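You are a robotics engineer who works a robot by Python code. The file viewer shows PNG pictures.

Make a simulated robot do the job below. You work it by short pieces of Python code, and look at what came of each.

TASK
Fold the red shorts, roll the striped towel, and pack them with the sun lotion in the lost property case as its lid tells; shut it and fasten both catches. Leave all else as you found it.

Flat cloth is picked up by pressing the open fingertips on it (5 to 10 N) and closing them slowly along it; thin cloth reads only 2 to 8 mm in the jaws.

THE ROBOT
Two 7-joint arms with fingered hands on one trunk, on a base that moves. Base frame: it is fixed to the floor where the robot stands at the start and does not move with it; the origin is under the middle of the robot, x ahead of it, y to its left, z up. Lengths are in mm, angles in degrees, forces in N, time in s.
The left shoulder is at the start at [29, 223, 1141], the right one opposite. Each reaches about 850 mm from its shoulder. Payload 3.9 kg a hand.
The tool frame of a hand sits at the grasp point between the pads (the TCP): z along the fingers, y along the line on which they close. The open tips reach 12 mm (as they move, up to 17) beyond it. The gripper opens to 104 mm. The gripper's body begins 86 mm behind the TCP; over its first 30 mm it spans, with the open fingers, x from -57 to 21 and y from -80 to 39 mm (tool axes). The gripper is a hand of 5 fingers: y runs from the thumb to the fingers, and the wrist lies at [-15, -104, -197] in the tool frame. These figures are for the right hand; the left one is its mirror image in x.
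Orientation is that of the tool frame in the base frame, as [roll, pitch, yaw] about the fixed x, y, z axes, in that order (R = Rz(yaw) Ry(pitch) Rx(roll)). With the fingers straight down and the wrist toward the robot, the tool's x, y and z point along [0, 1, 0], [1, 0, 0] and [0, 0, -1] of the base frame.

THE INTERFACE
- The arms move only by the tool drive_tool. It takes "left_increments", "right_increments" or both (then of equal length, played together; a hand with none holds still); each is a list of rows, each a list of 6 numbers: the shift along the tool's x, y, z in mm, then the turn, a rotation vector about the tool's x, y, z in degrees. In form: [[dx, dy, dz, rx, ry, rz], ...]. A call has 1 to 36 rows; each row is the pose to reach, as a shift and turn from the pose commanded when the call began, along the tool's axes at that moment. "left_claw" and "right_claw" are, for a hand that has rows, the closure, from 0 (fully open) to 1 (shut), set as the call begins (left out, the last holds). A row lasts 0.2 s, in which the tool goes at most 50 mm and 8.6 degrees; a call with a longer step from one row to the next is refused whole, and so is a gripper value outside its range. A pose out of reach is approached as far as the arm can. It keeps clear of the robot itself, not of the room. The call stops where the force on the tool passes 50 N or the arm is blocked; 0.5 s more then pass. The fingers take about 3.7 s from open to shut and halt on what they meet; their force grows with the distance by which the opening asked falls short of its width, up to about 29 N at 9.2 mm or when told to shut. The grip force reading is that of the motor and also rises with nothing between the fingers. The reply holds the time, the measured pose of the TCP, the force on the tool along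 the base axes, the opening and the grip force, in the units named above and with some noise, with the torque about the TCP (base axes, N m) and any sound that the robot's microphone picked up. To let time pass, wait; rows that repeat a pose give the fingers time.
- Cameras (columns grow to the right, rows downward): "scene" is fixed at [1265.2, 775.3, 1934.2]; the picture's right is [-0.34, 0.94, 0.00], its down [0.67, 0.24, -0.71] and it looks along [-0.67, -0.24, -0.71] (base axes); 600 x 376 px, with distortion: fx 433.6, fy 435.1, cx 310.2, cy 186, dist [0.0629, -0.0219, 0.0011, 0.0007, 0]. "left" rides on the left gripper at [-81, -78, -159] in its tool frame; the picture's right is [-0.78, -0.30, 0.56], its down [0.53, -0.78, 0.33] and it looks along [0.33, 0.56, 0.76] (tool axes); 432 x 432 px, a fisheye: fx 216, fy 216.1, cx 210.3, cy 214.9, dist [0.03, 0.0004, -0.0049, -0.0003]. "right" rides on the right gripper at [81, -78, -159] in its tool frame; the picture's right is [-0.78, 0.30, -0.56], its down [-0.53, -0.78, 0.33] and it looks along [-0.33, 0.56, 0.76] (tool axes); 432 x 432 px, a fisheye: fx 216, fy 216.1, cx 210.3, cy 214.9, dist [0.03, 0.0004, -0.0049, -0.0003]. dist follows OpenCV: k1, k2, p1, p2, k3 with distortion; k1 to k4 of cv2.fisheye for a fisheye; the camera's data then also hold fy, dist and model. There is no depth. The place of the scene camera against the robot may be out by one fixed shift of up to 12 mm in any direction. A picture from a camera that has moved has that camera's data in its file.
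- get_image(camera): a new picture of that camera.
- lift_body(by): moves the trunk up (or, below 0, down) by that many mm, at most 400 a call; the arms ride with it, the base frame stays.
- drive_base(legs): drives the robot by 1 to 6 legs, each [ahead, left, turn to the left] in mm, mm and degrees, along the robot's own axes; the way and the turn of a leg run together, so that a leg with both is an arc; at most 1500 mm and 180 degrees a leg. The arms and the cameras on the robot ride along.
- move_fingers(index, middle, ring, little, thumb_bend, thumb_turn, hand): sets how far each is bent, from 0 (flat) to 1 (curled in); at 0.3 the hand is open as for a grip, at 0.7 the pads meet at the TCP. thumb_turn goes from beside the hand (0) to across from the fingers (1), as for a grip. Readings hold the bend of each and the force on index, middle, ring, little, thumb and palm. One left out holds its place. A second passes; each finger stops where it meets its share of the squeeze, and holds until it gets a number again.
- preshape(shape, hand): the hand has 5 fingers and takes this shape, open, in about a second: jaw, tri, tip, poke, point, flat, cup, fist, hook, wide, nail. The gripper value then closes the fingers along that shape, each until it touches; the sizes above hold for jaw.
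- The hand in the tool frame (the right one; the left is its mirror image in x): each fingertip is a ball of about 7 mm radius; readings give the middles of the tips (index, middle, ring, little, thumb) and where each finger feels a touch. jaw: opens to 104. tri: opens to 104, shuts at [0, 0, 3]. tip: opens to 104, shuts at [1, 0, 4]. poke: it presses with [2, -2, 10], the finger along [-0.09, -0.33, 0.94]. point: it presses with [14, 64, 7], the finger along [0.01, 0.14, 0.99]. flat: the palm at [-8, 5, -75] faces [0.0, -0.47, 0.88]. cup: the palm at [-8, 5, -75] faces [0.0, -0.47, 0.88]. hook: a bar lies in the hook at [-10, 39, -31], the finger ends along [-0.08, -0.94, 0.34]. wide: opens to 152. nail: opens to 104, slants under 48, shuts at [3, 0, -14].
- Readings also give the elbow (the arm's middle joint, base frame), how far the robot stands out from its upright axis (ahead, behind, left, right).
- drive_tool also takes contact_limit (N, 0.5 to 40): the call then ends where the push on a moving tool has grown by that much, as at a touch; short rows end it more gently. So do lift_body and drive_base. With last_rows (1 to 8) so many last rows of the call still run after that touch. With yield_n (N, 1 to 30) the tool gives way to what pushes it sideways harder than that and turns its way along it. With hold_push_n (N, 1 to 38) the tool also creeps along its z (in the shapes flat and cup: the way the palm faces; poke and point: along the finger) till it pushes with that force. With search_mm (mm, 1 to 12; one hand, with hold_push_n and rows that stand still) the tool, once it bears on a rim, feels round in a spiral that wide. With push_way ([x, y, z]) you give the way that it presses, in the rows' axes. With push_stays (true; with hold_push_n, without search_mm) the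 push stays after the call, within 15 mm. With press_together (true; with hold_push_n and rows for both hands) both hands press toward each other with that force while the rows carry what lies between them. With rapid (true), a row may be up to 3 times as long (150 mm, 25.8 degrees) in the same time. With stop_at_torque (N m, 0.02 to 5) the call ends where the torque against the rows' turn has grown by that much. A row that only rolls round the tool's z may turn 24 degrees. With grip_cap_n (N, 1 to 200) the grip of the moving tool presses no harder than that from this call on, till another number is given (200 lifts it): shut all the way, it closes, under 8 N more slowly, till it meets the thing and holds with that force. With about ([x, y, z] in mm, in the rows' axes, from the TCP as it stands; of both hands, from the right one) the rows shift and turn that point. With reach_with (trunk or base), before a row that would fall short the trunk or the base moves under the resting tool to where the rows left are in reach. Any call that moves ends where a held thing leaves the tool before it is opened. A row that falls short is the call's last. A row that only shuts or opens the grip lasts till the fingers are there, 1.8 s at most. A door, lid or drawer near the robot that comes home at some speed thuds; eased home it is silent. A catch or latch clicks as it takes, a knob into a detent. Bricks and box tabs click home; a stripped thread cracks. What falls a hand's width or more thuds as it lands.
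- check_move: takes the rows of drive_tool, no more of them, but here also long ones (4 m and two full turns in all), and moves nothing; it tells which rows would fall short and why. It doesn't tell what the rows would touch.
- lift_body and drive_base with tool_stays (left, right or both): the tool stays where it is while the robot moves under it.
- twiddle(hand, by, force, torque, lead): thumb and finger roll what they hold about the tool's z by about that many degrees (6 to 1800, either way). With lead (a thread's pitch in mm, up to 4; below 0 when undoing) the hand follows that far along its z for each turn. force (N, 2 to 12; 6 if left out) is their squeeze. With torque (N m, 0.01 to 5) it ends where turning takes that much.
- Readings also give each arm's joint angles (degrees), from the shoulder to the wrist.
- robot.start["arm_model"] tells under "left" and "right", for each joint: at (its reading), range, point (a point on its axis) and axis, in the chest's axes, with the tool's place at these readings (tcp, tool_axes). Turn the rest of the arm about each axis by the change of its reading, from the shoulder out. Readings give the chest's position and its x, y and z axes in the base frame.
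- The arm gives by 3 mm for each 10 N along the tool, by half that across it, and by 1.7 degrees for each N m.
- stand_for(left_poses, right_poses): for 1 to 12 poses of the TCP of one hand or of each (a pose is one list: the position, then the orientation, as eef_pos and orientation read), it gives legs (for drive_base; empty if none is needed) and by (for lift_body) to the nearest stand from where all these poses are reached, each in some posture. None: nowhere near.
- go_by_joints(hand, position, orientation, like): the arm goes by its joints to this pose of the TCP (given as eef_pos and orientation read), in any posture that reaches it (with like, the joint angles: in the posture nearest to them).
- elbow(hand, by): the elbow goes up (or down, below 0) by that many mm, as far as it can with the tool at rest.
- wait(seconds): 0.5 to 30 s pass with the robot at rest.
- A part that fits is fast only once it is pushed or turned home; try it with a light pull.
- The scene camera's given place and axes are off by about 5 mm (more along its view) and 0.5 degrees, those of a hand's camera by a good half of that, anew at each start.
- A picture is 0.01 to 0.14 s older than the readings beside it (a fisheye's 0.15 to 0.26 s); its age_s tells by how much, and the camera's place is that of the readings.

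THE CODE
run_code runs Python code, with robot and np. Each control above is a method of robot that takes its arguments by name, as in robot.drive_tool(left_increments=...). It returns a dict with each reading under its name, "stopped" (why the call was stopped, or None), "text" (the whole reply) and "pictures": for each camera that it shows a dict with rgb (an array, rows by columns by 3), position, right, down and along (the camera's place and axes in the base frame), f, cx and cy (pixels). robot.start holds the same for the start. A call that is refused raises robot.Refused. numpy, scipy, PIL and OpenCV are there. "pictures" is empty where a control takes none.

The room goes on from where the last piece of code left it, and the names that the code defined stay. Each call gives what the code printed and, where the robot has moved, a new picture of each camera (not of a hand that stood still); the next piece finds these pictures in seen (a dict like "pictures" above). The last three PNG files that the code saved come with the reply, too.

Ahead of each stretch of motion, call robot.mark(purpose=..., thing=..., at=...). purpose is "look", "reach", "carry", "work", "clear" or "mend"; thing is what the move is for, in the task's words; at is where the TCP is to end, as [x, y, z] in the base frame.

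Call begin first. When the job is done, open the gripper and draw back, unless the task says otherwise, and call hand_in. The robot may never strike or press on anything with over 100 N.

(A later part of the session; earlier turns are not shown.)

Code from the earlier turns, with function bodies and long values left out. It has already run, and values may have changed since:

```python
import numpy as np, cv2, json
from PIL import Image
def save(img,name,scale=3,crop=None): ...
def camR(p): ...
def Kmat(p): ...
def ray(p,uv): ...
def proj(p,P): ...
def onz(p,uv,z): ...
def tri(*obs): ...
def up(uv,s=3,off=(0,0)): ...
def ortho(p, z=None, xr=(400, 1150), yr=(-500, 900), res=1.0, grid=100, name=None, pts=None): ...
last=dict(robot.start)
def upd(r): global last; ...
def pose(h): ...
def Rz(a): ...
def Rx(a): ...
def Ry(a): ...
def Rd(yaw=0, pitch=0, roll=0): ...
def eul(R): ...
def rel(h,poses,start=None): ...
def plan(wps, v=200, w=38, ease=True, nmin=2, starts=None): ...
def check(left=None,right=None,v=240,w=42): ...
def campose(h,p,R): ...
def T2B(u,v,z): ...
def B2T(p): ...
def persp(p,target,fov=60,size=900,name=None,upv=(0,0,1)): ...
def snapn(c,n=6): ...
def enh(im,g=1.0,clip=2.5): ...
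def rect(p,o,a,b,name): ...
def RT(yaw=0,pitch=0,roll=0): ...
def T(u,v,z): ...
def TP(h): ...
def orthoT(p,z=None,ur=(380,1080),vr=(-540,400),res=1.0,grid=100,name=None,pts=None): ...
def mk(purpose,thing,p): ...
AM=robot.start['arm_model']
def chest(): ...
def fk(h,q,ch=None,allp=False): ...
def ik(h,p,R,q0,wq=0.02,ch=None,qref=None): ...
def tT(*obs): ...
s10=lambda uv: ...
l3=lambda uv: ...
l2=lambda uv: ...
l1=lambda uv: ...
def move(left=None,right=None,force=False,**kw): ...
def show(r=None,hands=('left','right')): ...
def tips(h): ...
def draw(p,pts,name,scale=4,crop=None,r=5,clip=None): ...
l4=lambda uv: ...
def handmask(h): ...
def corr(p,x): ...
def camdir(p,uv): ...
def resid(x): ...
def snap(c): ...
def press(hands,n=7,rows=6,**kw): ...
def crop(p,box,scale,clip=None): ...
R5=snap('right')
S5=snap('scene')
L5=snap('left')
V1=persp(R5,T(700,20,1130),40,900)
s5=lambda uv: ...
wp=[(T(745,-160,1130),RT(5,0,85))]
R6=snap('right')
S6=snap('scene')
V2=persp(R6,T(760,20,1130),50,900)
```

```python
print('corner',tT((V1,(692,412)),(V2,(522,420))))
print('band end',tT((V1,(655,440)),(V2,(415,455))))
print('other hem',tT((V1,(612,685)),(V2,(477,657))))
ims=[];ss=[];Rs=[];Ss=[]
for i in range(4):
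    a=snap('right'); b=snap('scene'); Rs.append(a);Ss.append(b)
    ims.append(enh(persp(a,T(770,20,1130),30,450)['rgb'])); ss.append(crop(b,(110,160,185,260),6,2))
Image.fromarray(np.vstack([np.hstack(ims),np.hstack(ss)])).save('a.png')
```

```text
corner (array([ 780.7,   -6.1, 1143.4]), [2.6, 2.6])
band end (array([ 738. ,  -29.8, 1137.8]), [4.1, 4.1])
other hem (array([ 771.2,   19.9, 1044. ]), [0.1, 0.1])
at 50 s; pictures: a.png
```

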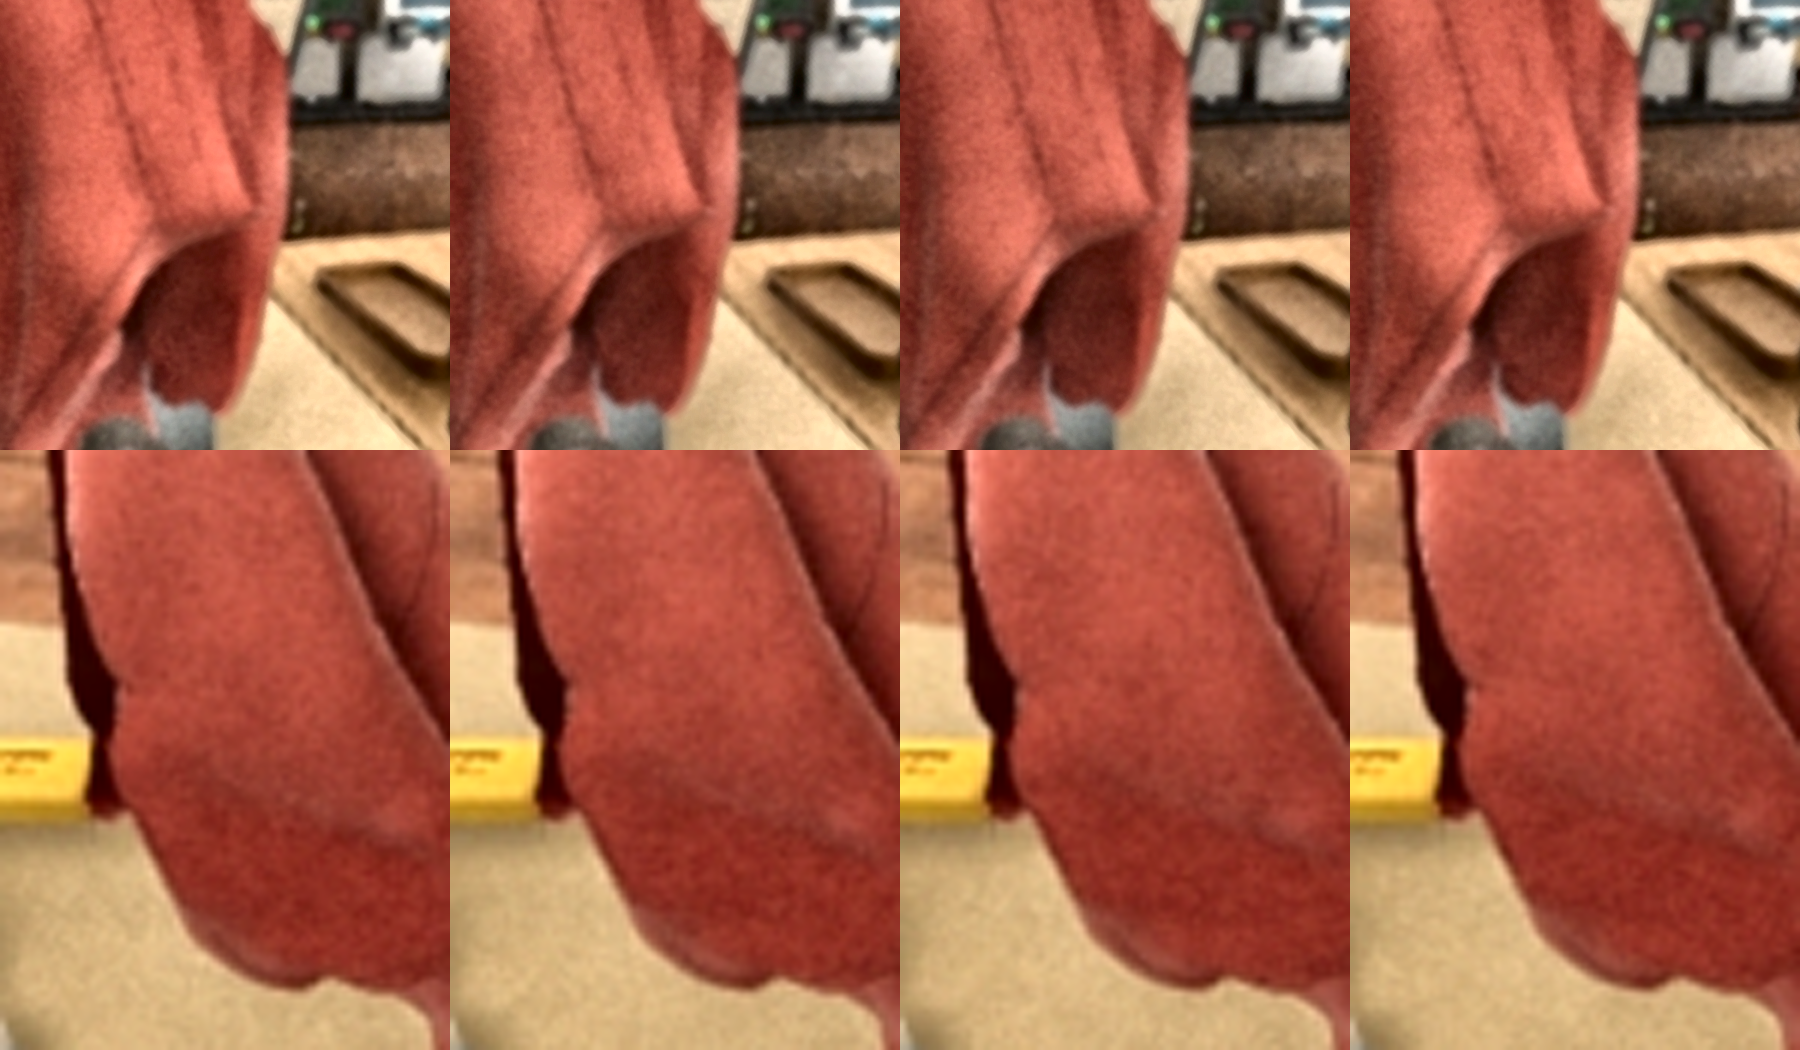

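```python
def margin(h,q):
    lo,hi=np.array(AM[h]['range']).T; return np.minimum(q-lo,hi-q).round()
for rot,(u0,v0) in [(-70,(580,130)),(-80,(560,130)),(-90,(560,130)),(-90,(540,100)),(-100,(540,120))]:
    Rl=RT(-45+rot,65); pl_=T(u0,v0,1425)
    q,e1,e2=ik('left',pl_,Rl,last['left_joint angles'])
    c=np.array([u0,v0,1078])+Rz(rot)@np.array([79,-83,0]); az=29+rot+180
    print(rot,'left',q,e1,e2,'corner',c.round(),'approach',az)
    for a in (az,az-20):
        print('    right',a,ik('right',T(*c),RT(a-90,0,85),last['right_joint angles']))
    check(left=[(pl_,Rl)])
```

```text
-70 left [ 96.1  21.3 -17.4  58.2 144.3 -90.7 -31.3] 0.0 0.0 corner [ 529.   27. 1078.] approach 139
    right 139 (array([ 58.1,  35.6, -53. , 104.2, 133.1, -51.9,  25.1]), 0.0, 0.0)
    right 119 (array([ 59.5,  47.6, -61. , 121.7, 115.6, -23.5,  44.5]), 0.0, 0.0)
every row is in reach
left fingertips at the last pose, as now bent (base frame): [[540.0, 224.0, 1427.0], [558.0, 227.0, 1420.0], [574.0, 221.0, 1424.0], [592.0, 227.0, 1431.0], [548.0, 229.0, 1418.0]]
-80 left [ 96.8  17.2 -15.5  55.1 148.3 -96.6 -29.6] 0.0 0.0 corner [ 492.   38. 1078.] approach 129
    right 129 (array([ 57.1,  43.7, -58. , 120.9, 122.3, -32.4,  37.2]), 0.0, 0.0)
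    right 109 (array([ 33.7,  35.7, -36.1, 136.7,  66.2, -39.8,  81.9]), 0.0, 0.0)
every row is in reach
left fingertips at the last pose, as now bent (base frame): [[519.0, 222.0, 1427.0], [538.0, 222.0, 1420.0], [553.0, 213.0, 1424.0], [572.0, 216.0, 1431.0], [529.0, 226.0, 1418.0]]
-90 left [ 100.4   11.5  -13.8   44.4  151.1 -106.   -29.7] 0.0 0.0 corner [ 477.   51. 1078.] approach 119
    right 119 (array([ 50. ,  43.2, -53.8, 131.6,  85.8, -26.7,  70.4]), 0.0, 0.0)
    right 99 (array([ 20.7,  18.5, -28.3, 143. ,  47.8, -55.8,  83.4]), 6.0, 2.2)
every row is in reach
left fingertips at the last pose, as now bent (base frame): [[519.0, 224.0, 1427.0], [537.0, 220.0, 1420.0], [550.0, 209.0, 1424.0], [569.0, 209.0, 1431.0], [529.0, 226.0, 1418.0]]
-90 left [ 96.9  10.5 -14.9  54.5 151.  -98.7 -28.5] 0.0 0.0 corner [ 457.   21. 1078.] approach 119
    right 119 (array([ 53.7,  53.6, -59.3, 136.4,  95.7, -19.4,  63.7]), 0.0, 0.0)
    right 99 (array([ 17.5,  25.5, -22.6, 143. ,  62.5, -50.5,  75.3]), 15.8, 6.5)
every row is in reach
left fingertips at the last pose, as now bent (base frame): [[504.0, 191.0, 1427.0], [523.0, 187.0, 1419.0], [536.0, 176.0, 1424.0], [555.0, 176.0, 1431.0], [514.0, 193.0, 1418.0]]
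-100 left [ 100.2    6.6  -12.1   44.4  155.  -108.8  -26.6] 0.0 0.0 corner [ 445.   57. 1078.] approach 109
    right 109 (array([ 26. ,  26.6, -33.6, 143. ,  58.1, -49.1,  82.9]), 3.8, 1.5)
    right 89 (array([  3.5,   0.6, -23.8, 143. ,  45.6, -58.3,  62.1]), 32.1, 11.5)
every row is in reach
left fingertips at the last pose, as now bent (base frame): [[501.0, 212.0, 1427.0], [518.0, 206.0, 1419.0], [529.0, 192.0, 1424.0], [548.0, 189.0, 1431.0], [511.0, 212.0, 1418.0]]
at 50 s; pictures: scene
```

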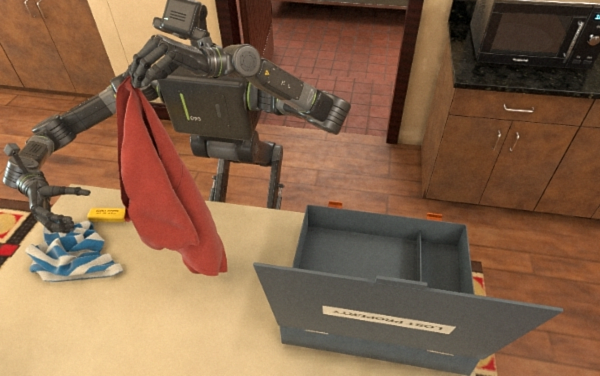

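```python
for a in [(652,1005),(548,1082)]:
    for b in [(226,270),(217,274),(196,272)]: print(a,b,tT((R6,up(a)),(S6,b)))
```

```text
(652, 1005) (226, 270) (array([677.8, 156.5, 810.3]), [5.2, 5.2])
(652, 1005) (217, 274) (array([687.5, 138.9, 817.5]), [6.4, 6.4])
(652, 1005) (196, 272) (array([697.7,  90.3, 851.5]), [18.5, 18.5])
(548, 1082) (226, 270) (array([628.7, 168.6, 841. ]), [53.9, 53.9])
(548, 1082) (217, 274) (array([640.9, 149.1, 850.1]), [63.5, 63.5])
(548, 1082) (196, 272) (array([656.6,  98. , 883.3]), [69.9, 69.9])
at 50 s; pictures: none, as the robot has not moved
```

```python
lw=[(T(585,128,1488),RT(-122,65)),(T(570,135,1452),RT(-125,65))]
rw=[(T(645,-125,1115),RT(36,0,85)),(T(632,-112,1108),RT(39,0,85))]
mk('reach','red shorts',rw[-1][0])
r=move(left=lw,right=rw,v=120,w=26,hold=6)
R7=snap('right'); S7=snap('scene')
V3=persp(R7,T(510,50,1110),60,900); Image.fromarray(enh(V3['rgb'])).save('b.png')
Image.fromarray(crop(S7,(60,30,280,290),5,2)).save('a.png')
```

```text
t 55.6 stopped: None | sound: 
  left T [ 569.6  134.7 1451.6] F [0.0, 0.1, -2.5] w 0.0 g 28.5 ff [0.1, 0.1, 0.0, 0.1, 0.0, 0.0] j [103.6, 15.7, -16.1, 44.5, 147.8, -100.6, -30.5] elb [ 507.  301. 1214.]
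  right T [ 632.3 -112.8 1109. ] F [-0.3, 0.5, 0.1] w 78.6 g 0.1 ff [0.0, 0.0, 0.0, 0.0, 0.1, 0.0] j [61.0, 44.5, -43.3, 86.1, 141.7, -67.2, 19.7] elb [ 408. -450. 1022.]
  >> ["left joints allow a turn about the tool's z of: [20.0, -130.0]", "right joints allow a turn about the tool's z of: [110.0, -100.0]"]
at 57 s; pictures: scene, right, left, b.png, a.png
```

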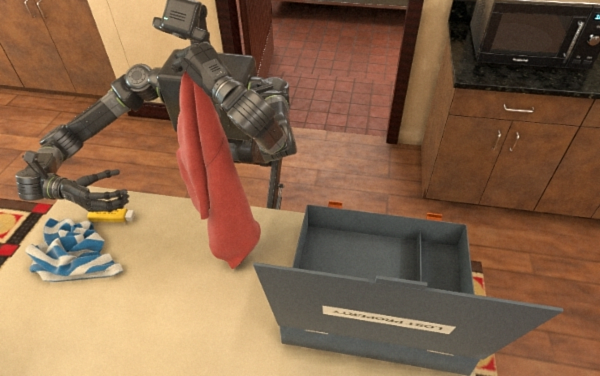

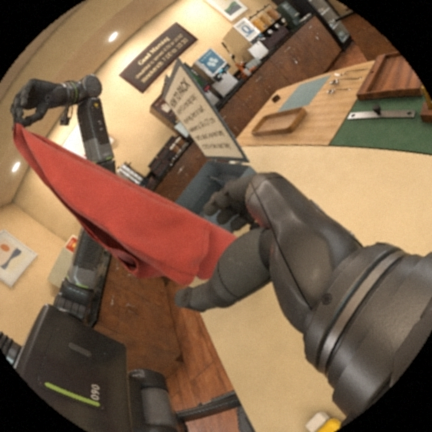

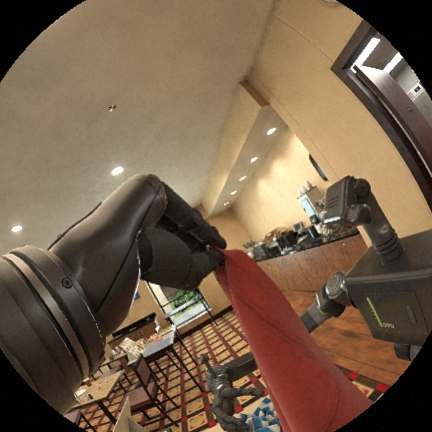

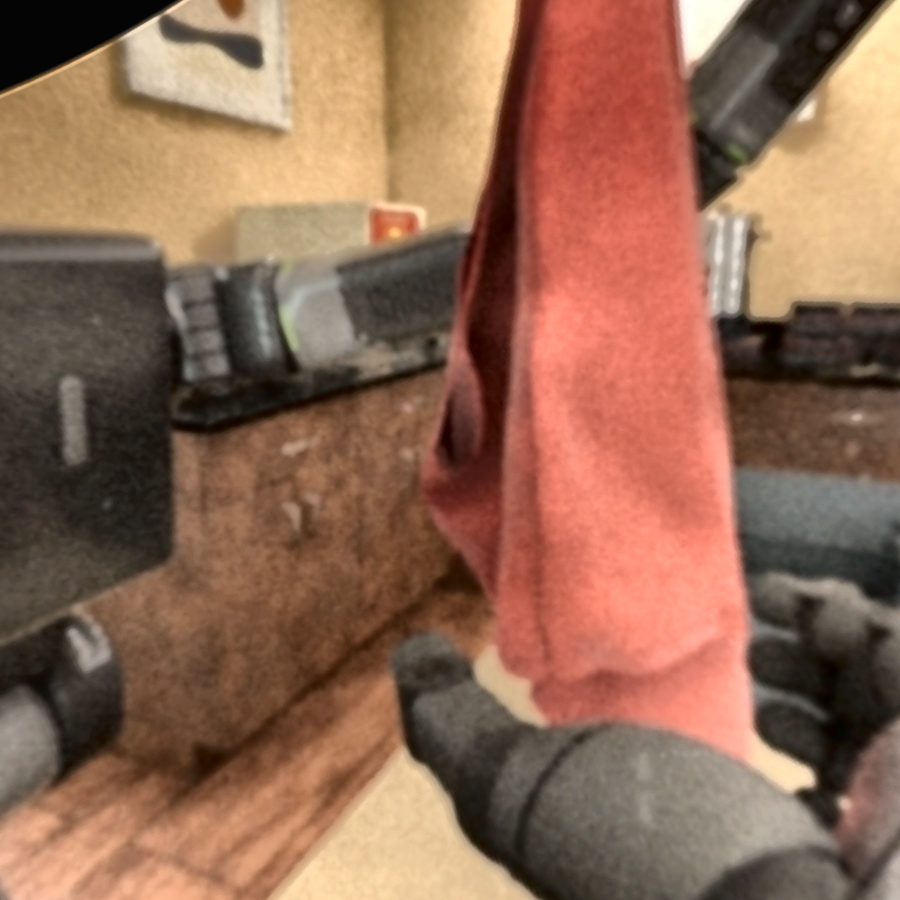

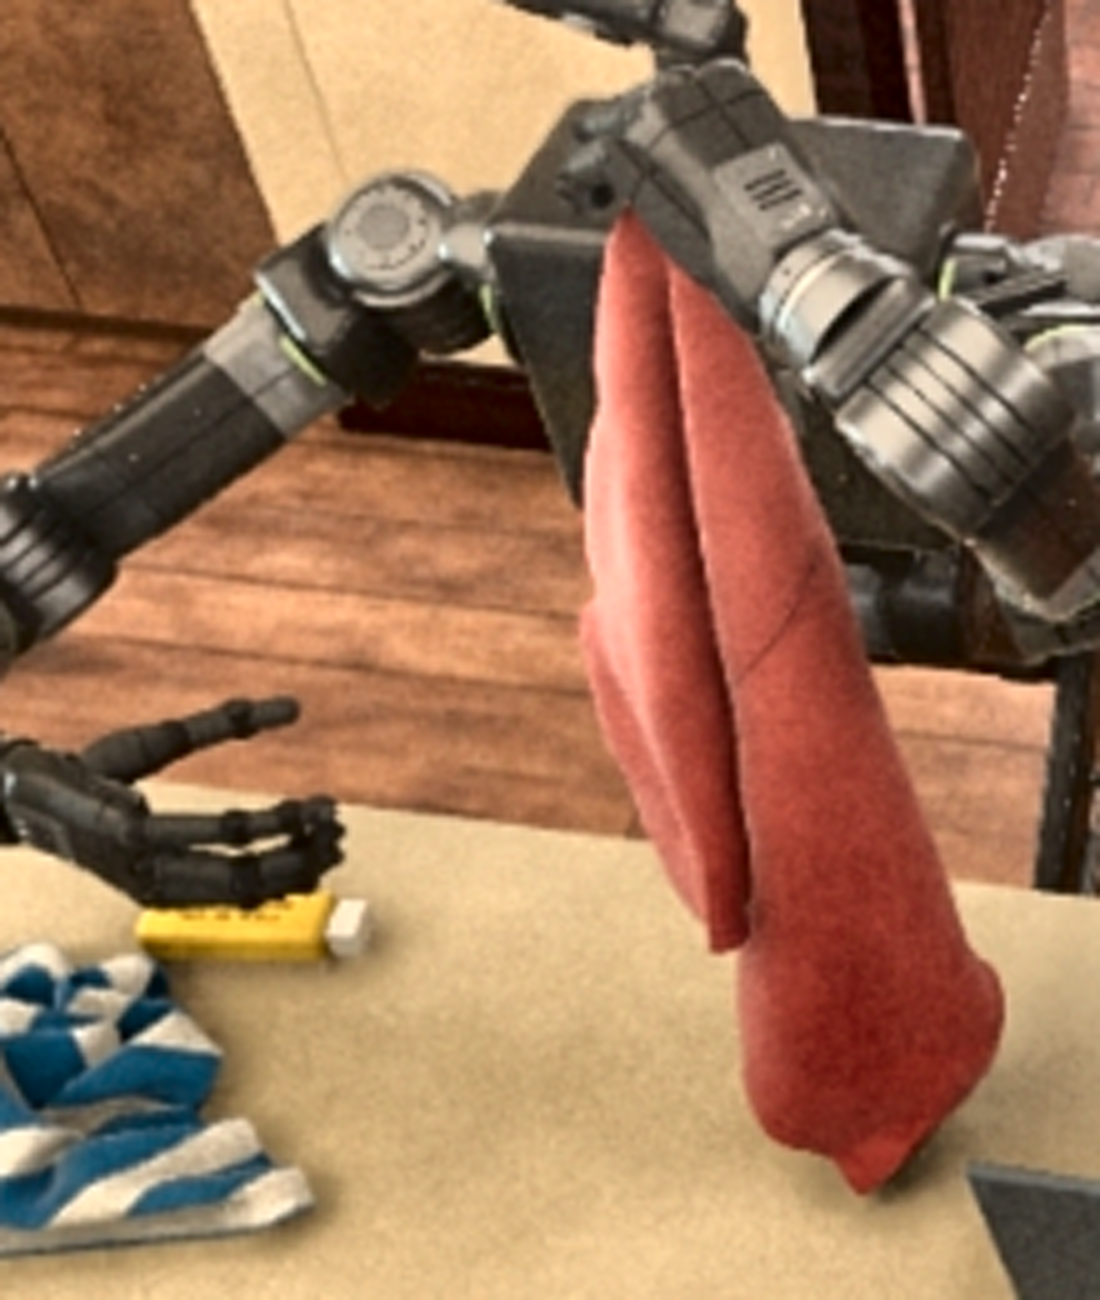

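```python
R7=snap('right'); S7=snap('scene'); L7=snap('left')
V3=persp(R7,T(510,50,1110),35,900); Image.fromarray(enh(V3['rgb'],clip=3)).save('b.png')
Image.fromarray(crop(S7,(160,110,240,240),8,2)).save('a.png')
print(B2T(R7['position']))
```

```text
[ 667.9785909  -282.88660549 1198.37661088]
at 58 s; pictures: b.png, a.png
```

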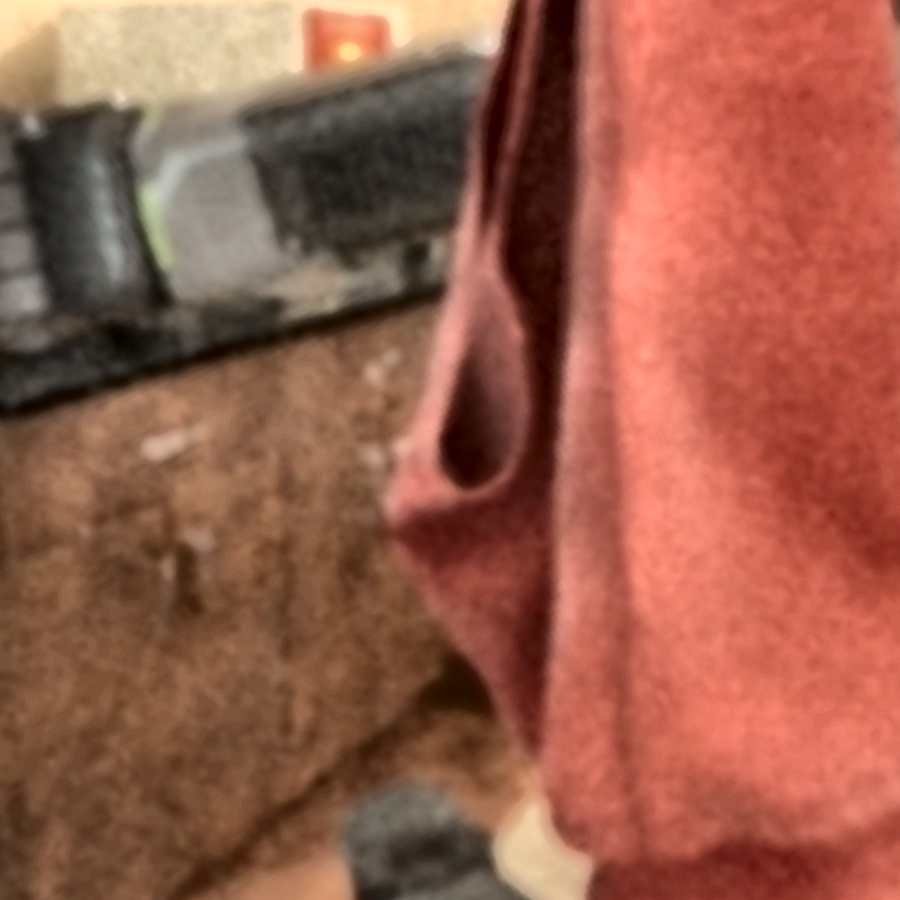

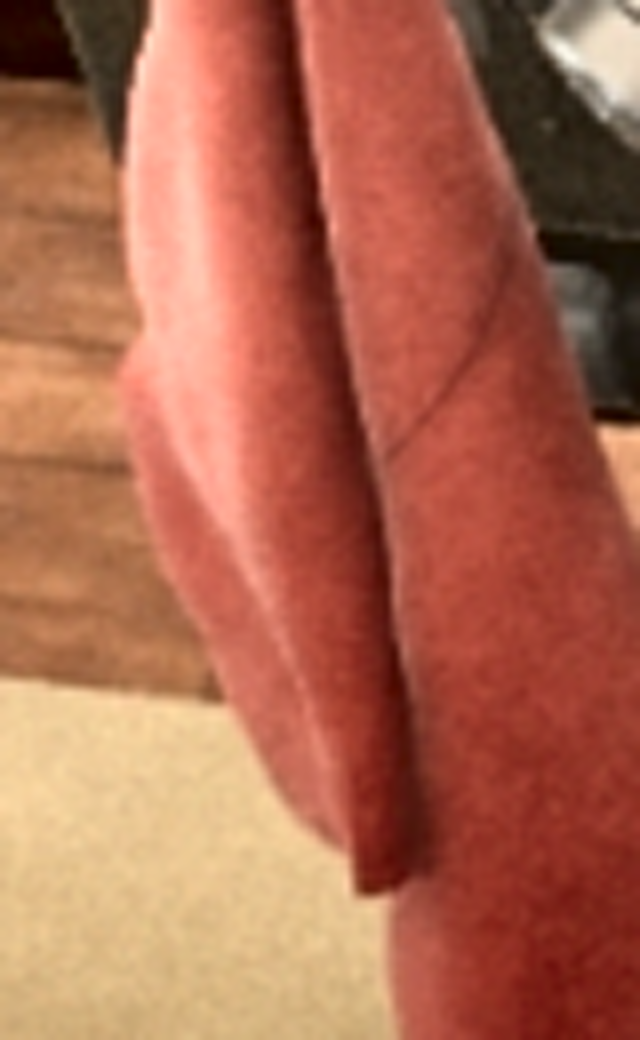

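```python
A=pose('left')[0]
def along(p,uv,ds):
    o,d=ray(p,uv)
    for t in ds:
        P=o+t*d; print('  ',t,B2T(P).round(),'dist from pinch',round(np.linalg.norm(P-A)),'scene px(8x)',((proj(S7,P)-(160,110))*8).round())
print('corner'); along(V3,(470,490),range(330,450,20))
print('hem of other leg'); along(V3,(580,845),range(330,450,20))
print('panel edge'); along(V3,(556,490),range(310,430,20))
```

```text
corner
   330 [ 536.    7. 1112.] dist from pinch 364 scene px(8x) [107. 413.]
   350 [ 528.   24. 1107.] dist from pinch 364 scene px(8x) [167. 414.]
   370 [ 520.   42. 1102.] dist from pinch 365 scene px(8x) [225. 415.]
   390 [ 512.   60. 1097.] dist from pinch 367 scene px(8x) [283. 416.]
   410 [ 504.   77. 1091.] dist from pinch 371 scene px(8x) [340. 417.]
   430 [ 496.   95. 1086.] dist from pinch 375 scene px(8x) [397. 418.]
hem of other leg
   330 [ 571.  -11. 1039.] dist from pinch 437 scene px(8x) [ 70. 623.]
   350 [ 565.    6. 1029.] dist from pinch 441 scene px(8x) [126. 636.]
   370 [ 559.   22. 1020.] dist from pinch 446 scene px(8x) [182. 648.]
   390 [ 553.   39. 1010.] dist from pinch 452 scene px(8x) [236. 659.]
   410 [ 547.   55. 1001.] dist from pinch 459 scene px(8x) [290. 671.]
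   430 [541.  72. 991.] dist from pinch 466 scene px(8x) [342. 683.]
panel edge
   310 [ 561.   -3. 1118.] dist from pinch 361 scene px(8x) [ 47. 446.]
   330 [ 554.   15. 1113.] dist from pinch 360 scene px(8x) [108. 449.]
   350 [ 547.   33. 1107.] dist from pinch 360 scene px(8x) [168. 452.]
   370 [ 540.   51. 1102.] dist from pinch 361 scene px(8x) [228. 455.]
   390 [ 533.   69. 1097.] dist from pinch 363 scene px(8x) [287. 458.]
   410 [ 526.   87. 1092.] dist from pinch 366 scene px(8x) [345. 461.]
at 58 s; pictures: none, as the robot has not moved
```

```python
Rb=RT(35,0,85)
mk('reach','red shorts',T(556,-30,1124))
r=move(right=[(T(556,-30,1124),Rb)],rc=0.6,v=120)
R8=snap('right'); S8=snap('scene')
V4=persp(R8,T(526,28,1110),45,900)
a=draw(V4,tips('right'),None,1,clip=3)
Image.fromarray(np.hstack([enh(V3['rgb'],clip=3),a])).save('b.png')
Image.fromarray(crop(S8,(120,110,240,240),8,2)).save('a.png')
```

```text
t 59.8 stopped: None | sound: 
  right T [ 554.8  -30.1 1123.6] F [0.1, 0.4, -0.1] w 40.5 g 0.1 ff [0.0, 0.0, 0.0, 0.0, 0.0, 0.0] j [59.4, 48.3, -48.2, 111.9, 132.7, -43.4, 33.6] elb [ 392. -464. 1024.]
  >> ["right joints allow a turn about the tool's z of: [150.0, -140.0]"]
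at 60 s; pictures: scene, right, b.png, a.png
```

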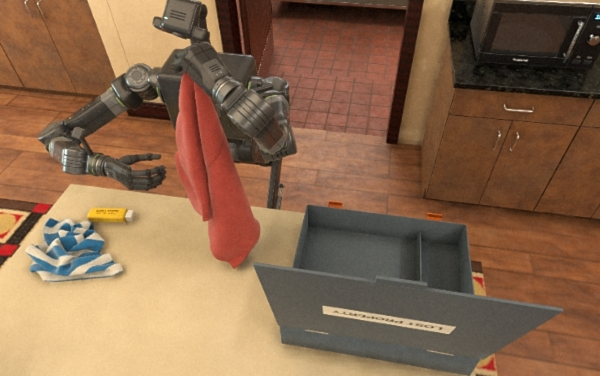

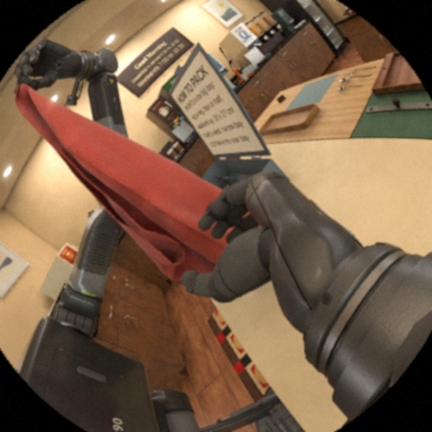

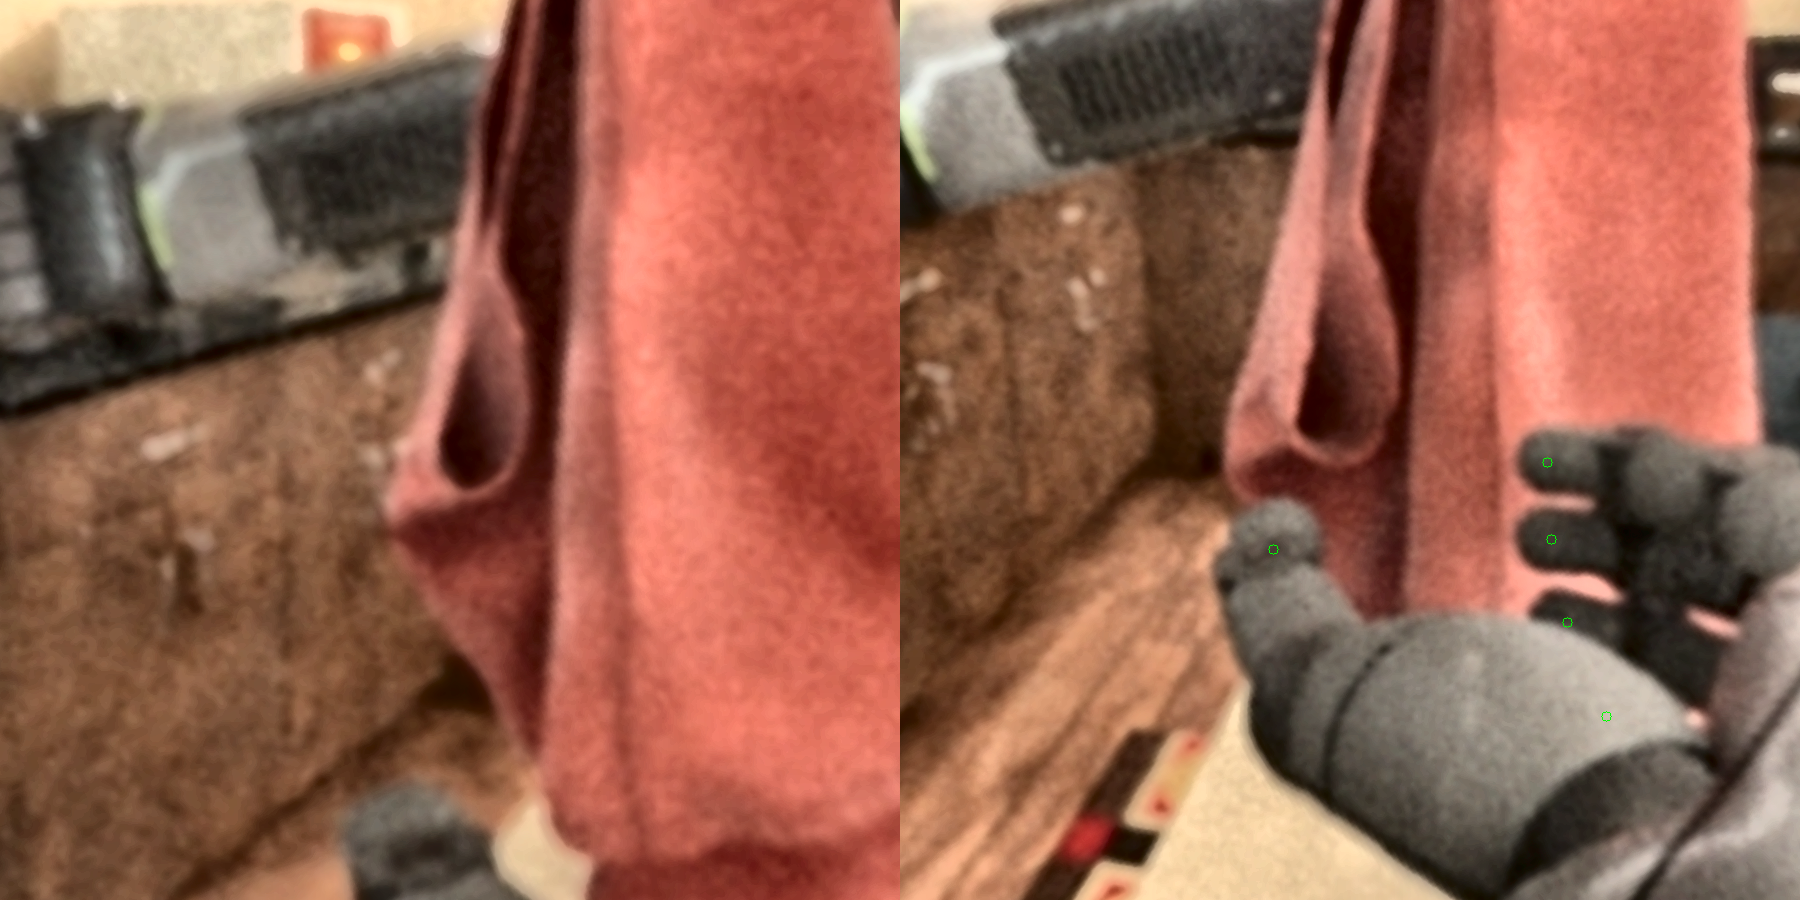

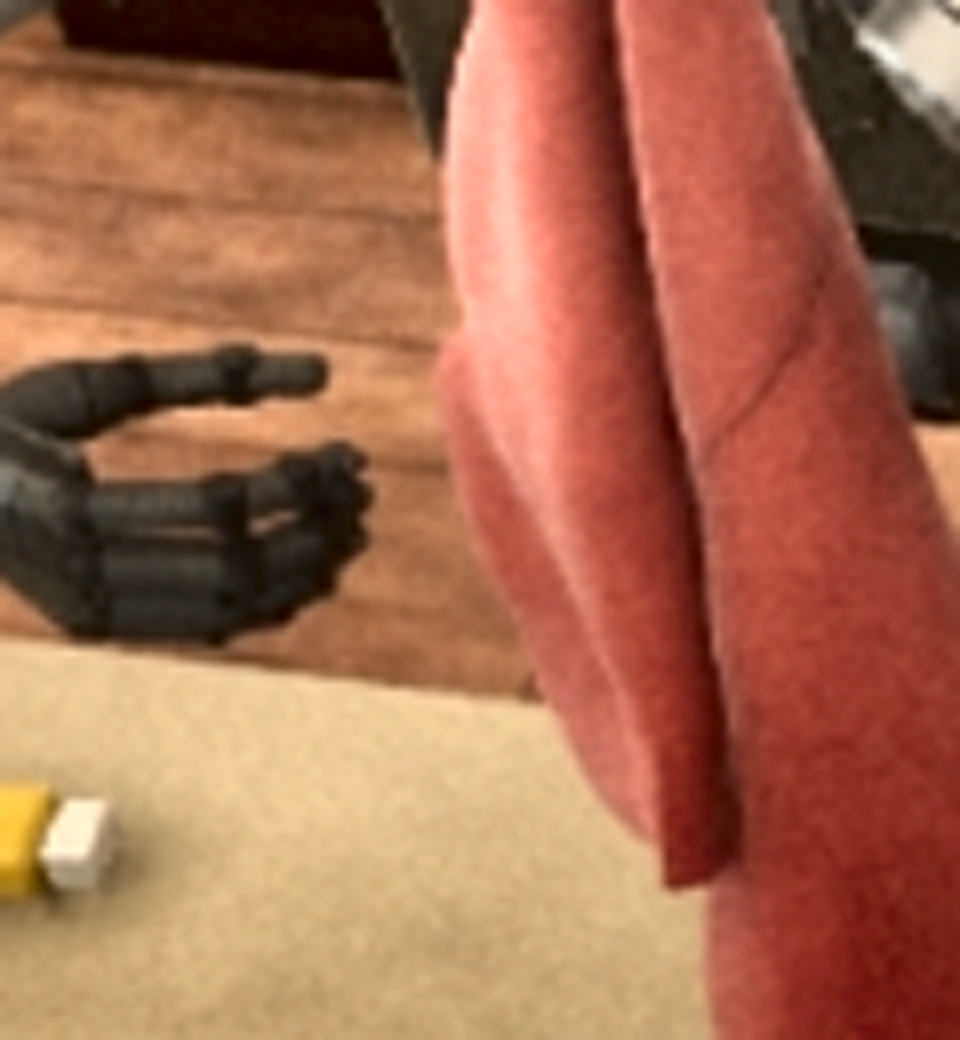

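```python
def intool(h,P):
    p,R=pose(h); return (R.T@(P-p)).round(1)
for n,a,b in [('corner',(470,492),(435,458)),('loop right',(528,400),(497,365)),('loop left',(440,450),(394,420)),('neck',(492,235),(432,160)),('bulge',(388,525),(326,470)),('panel edge',(556,480),(510,440))]:
    P,e=tri((V3,a),(V4,b)); print(n,B2T(P).round(1),e,intool('right',P))
```

```text
corner [ 519.    42.9 1100.8] [0.4, 0.4] [-15.6  12.8  82. ]
loop right [ 534.1   45.2 1126.2] [0.3, 0.3] [ 9.1 26.5 73. ]
loop left [ 508.    46.5 1109.5] [1.2, 1.2] [-6.1  5.9 90.5]
neck [ 506.9   86.2 1165.6] [2.2, 2.2] [ 52.7  27.9 118.4]
bulge [ 477.1   76.6 1077.7] [0.2, 0.2] [-34.   -2.1 135.6]
panel edge [ 536.    59.1 1101.4] [1.2, 1.2] [-14.7  36.   85.4]
at 60 s; pictures: none, as the robot has not moved
```

```python
p,R=pose('right')
pt=p+R@np.array([-5,11,101.])
mk('reach','red shorts',pt)
r=move(right=[(p+R@np.array([-3,9,45.]),R),(pt,R)],rc=0.7,v=80)
R9=snap('right')
V5=persp(R9,pt,50,900); draw(V5,tips('right'),'b.png',1,clip=3);
```

```text
t 62.8 stopped: None | sound: 
  right T [ 506.    57.3 1108.4] F [-0.4, -0.2, -0.1] w 30.9 g 0.0 ff [0.0, 0.0, 0.1, 0.0, 0.0, 0.0] j [66.6, 42.3, -63.5, 121.5, 115.5, -25.6, 49.4] elb [ 426. -437. 1032.]
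  >> ["right joints allow a turn about the tool's z of: [160.0, -200.0]"]
at 63 s; pictures: scene, right, b.png
```

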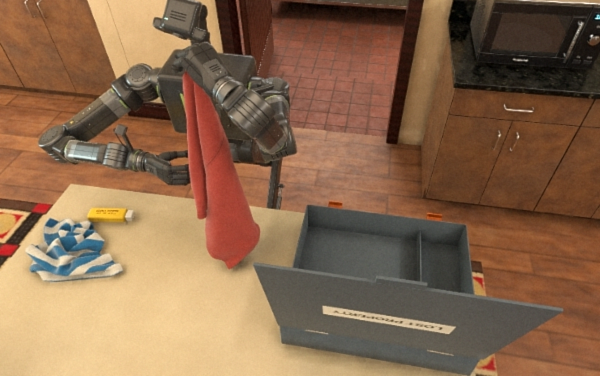

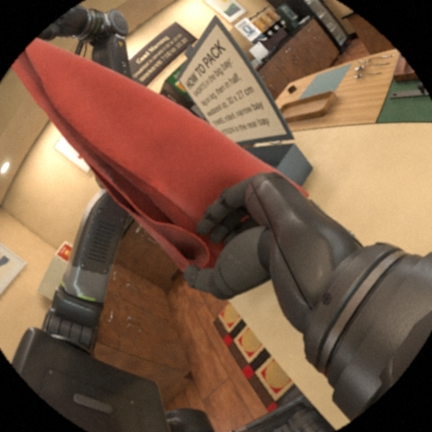

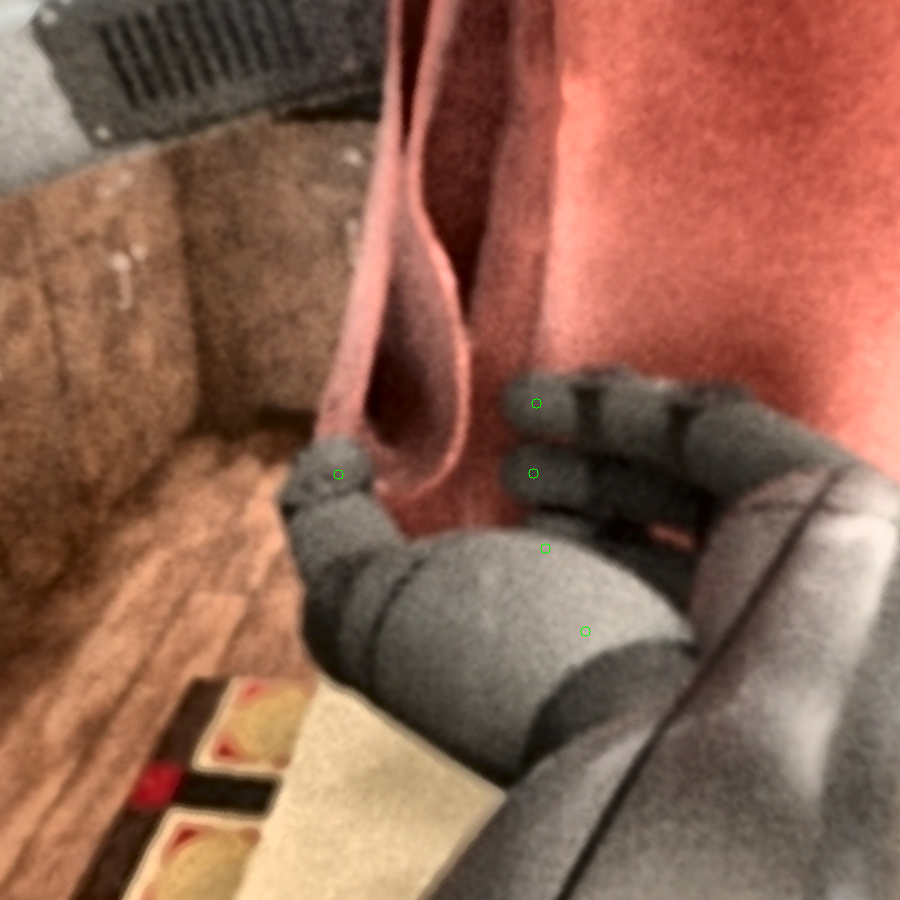

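```python
p,R=pose('right')
pt=p+R@np.array([6,-22,-85.])
mk('mend','red shorts',pt)
r=move(right=[(pt,R)],v=100)
r=upd(robot.preshape(shape='tip',hand='right')); show(r,['right']); print(last['right_fingertips'])
R10=snap('right'); S10=snap('scene')
V6=persp(R10,T(520,43,1115),40,900); draw(V6,tips('right'),'b.png',1,clip=3);
Image.fromarray(crop(S10,(100,110,240,240),8,2)).save('a.png')
```

```text
t 65.7 stopped: None | sound: 
  right T [ 536.6  -25.  1122.5] F [0.0, 0.4, -0.1] w 30.9 g 0.0 ff [0.0, 0.1, 0.0, 0.1, 0.0, 0.0] j [58.6, 49.7, -48.3, 116.2, 131.1, -40.8, 35.9] elb [ 386. -469. 1023.]
  >> ["right joints allow a turn about the tool's z of: [160.0, -150.0]"]
t 66.8 stopped: None | sound: 
  right T [ 536.6  -24.7 1122.5] F [-0.1, 0.0, -0.1] w 90.3 g 0.1 ff [0.0, 0.0, 0.0, 0.0, 0.1, 0.1] j [58.6, 49.6, -48.3, 116.2, 131.1, -40.7, 35.9] elb [ 386. -469. 1023.]
[[1.0, 57.8, 1.4], [-8.7, -3.5, -44.1], [-25.7, -7.7, -53.4], [-37.3, -8.6, -58.0], [-0.3, -57.8, 2.3]]
at 68 s; pictures: scene, right, b.png, a.png
```

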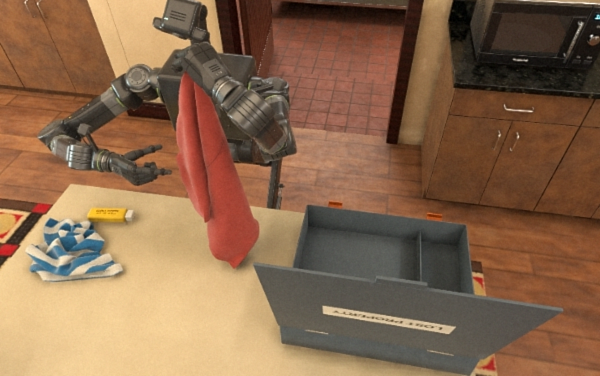

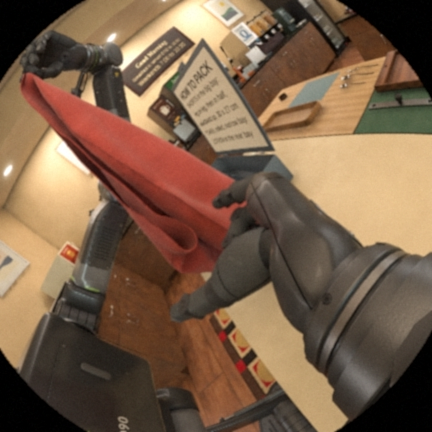

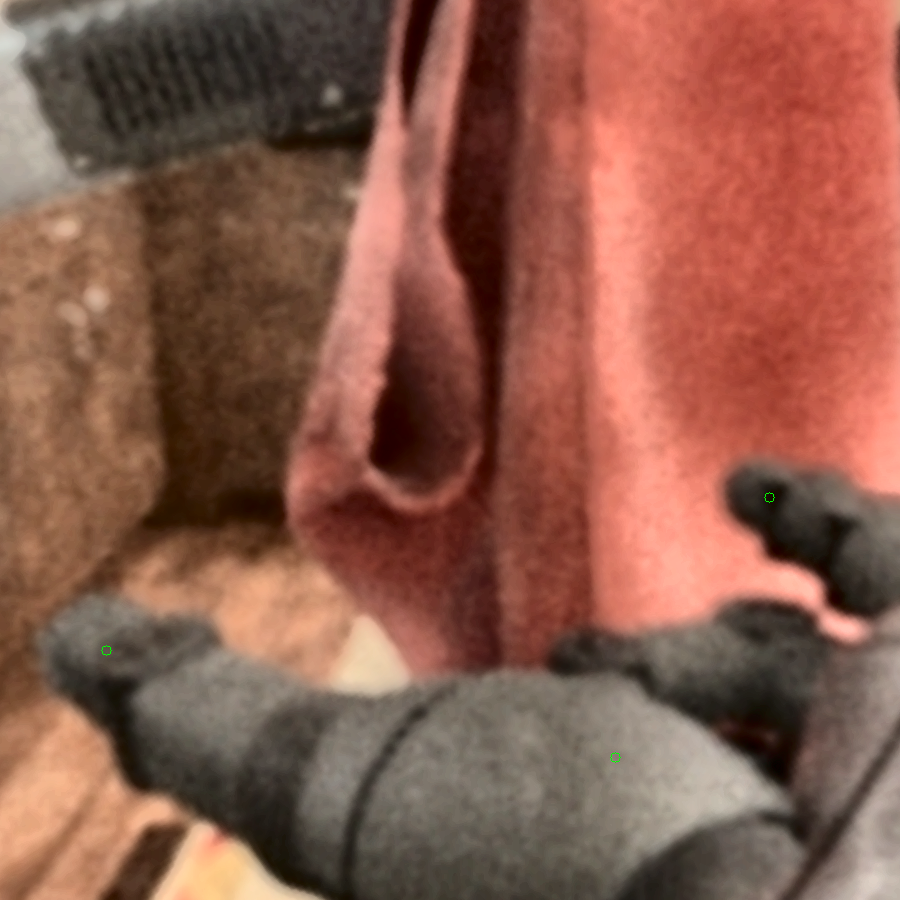

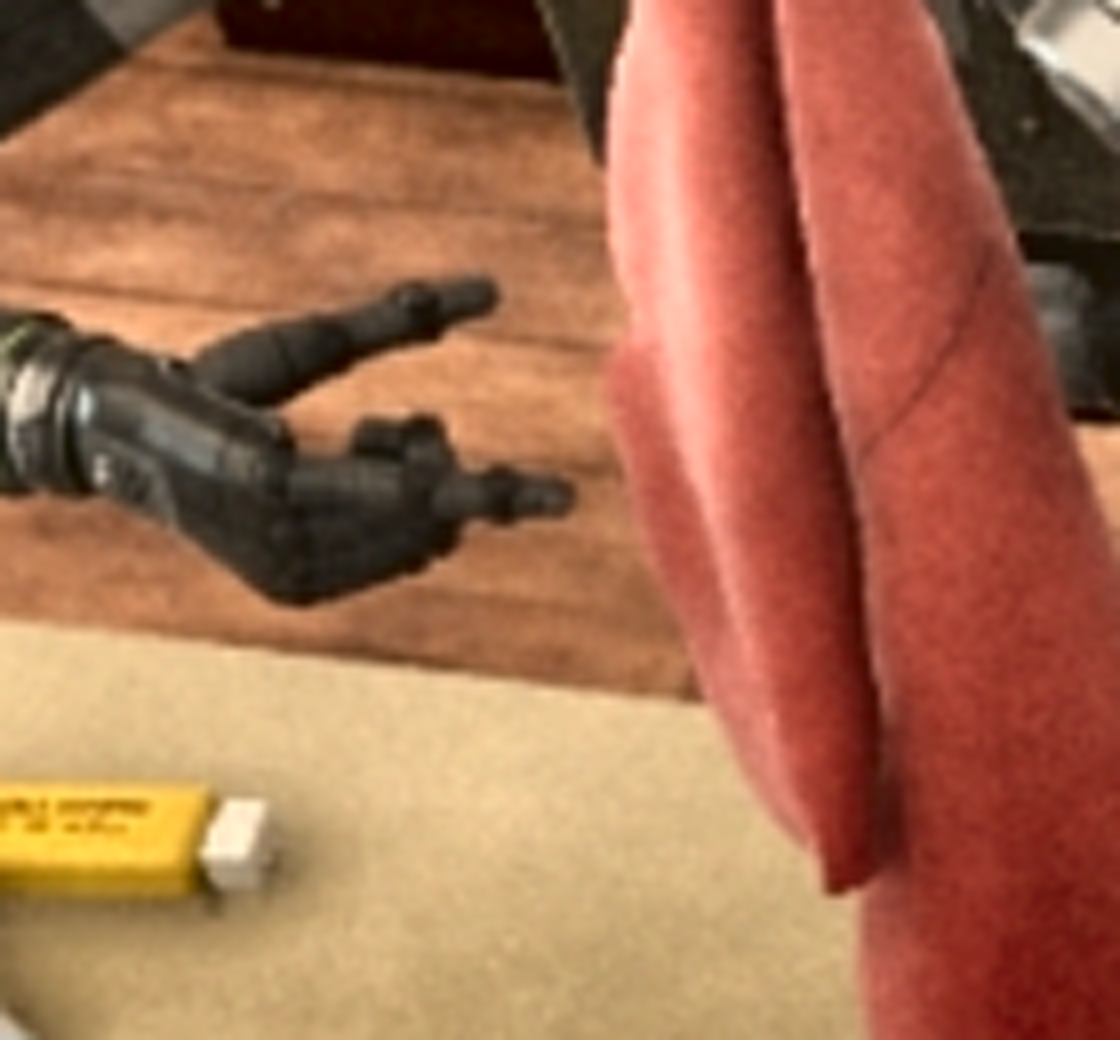

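```python
Rb=RT(15,0,85)
mk('reach','red shorts',T(518,-2,1120))
r=move(right=[(T(518,-2,1120),Rb)],rc=0.6,v=100)
print(last['right_fingertips'])
R11=snap('right'); S11=snap('scene')
V7=persp(R11,T(520,43,1115),45,900); a=draw(V7,tips('right'),None,1,clip=3)
Image.fromarray(np.hstack([enh(V6['rgb'],clip=3),a])).save('b.png')
Image.fromarray(crop(S11,(100,110,240,240),8,2)).save('a.png')
```

```text
t 70.4 stopped: None | sound: 
  right T [ 518.6   -2.5 1119.9] F [0.1, 0.3, 0.4] w 41.1 g 0.1 ff [0.0, 0.0, 0.0, 0.0, 0.2, 0.0] j [67.9, 58.9, -65.3, 136.5, 60.7, -16.0, 108.4] elb [ 365. -500. 1069.]
  >> ["right joints allow a turn about the tool's z of: [150.0, -360.0]"]
[[0.0, 27.2, 3.6], [-10.4, -3.6, -46.8], [-25.2, -7.3, -55.3], [-37.3, -7.2, -61.4], [0.7, -28.1, 2.8]]
at 71 s; pictures: scene, right, b.png, a.png
```

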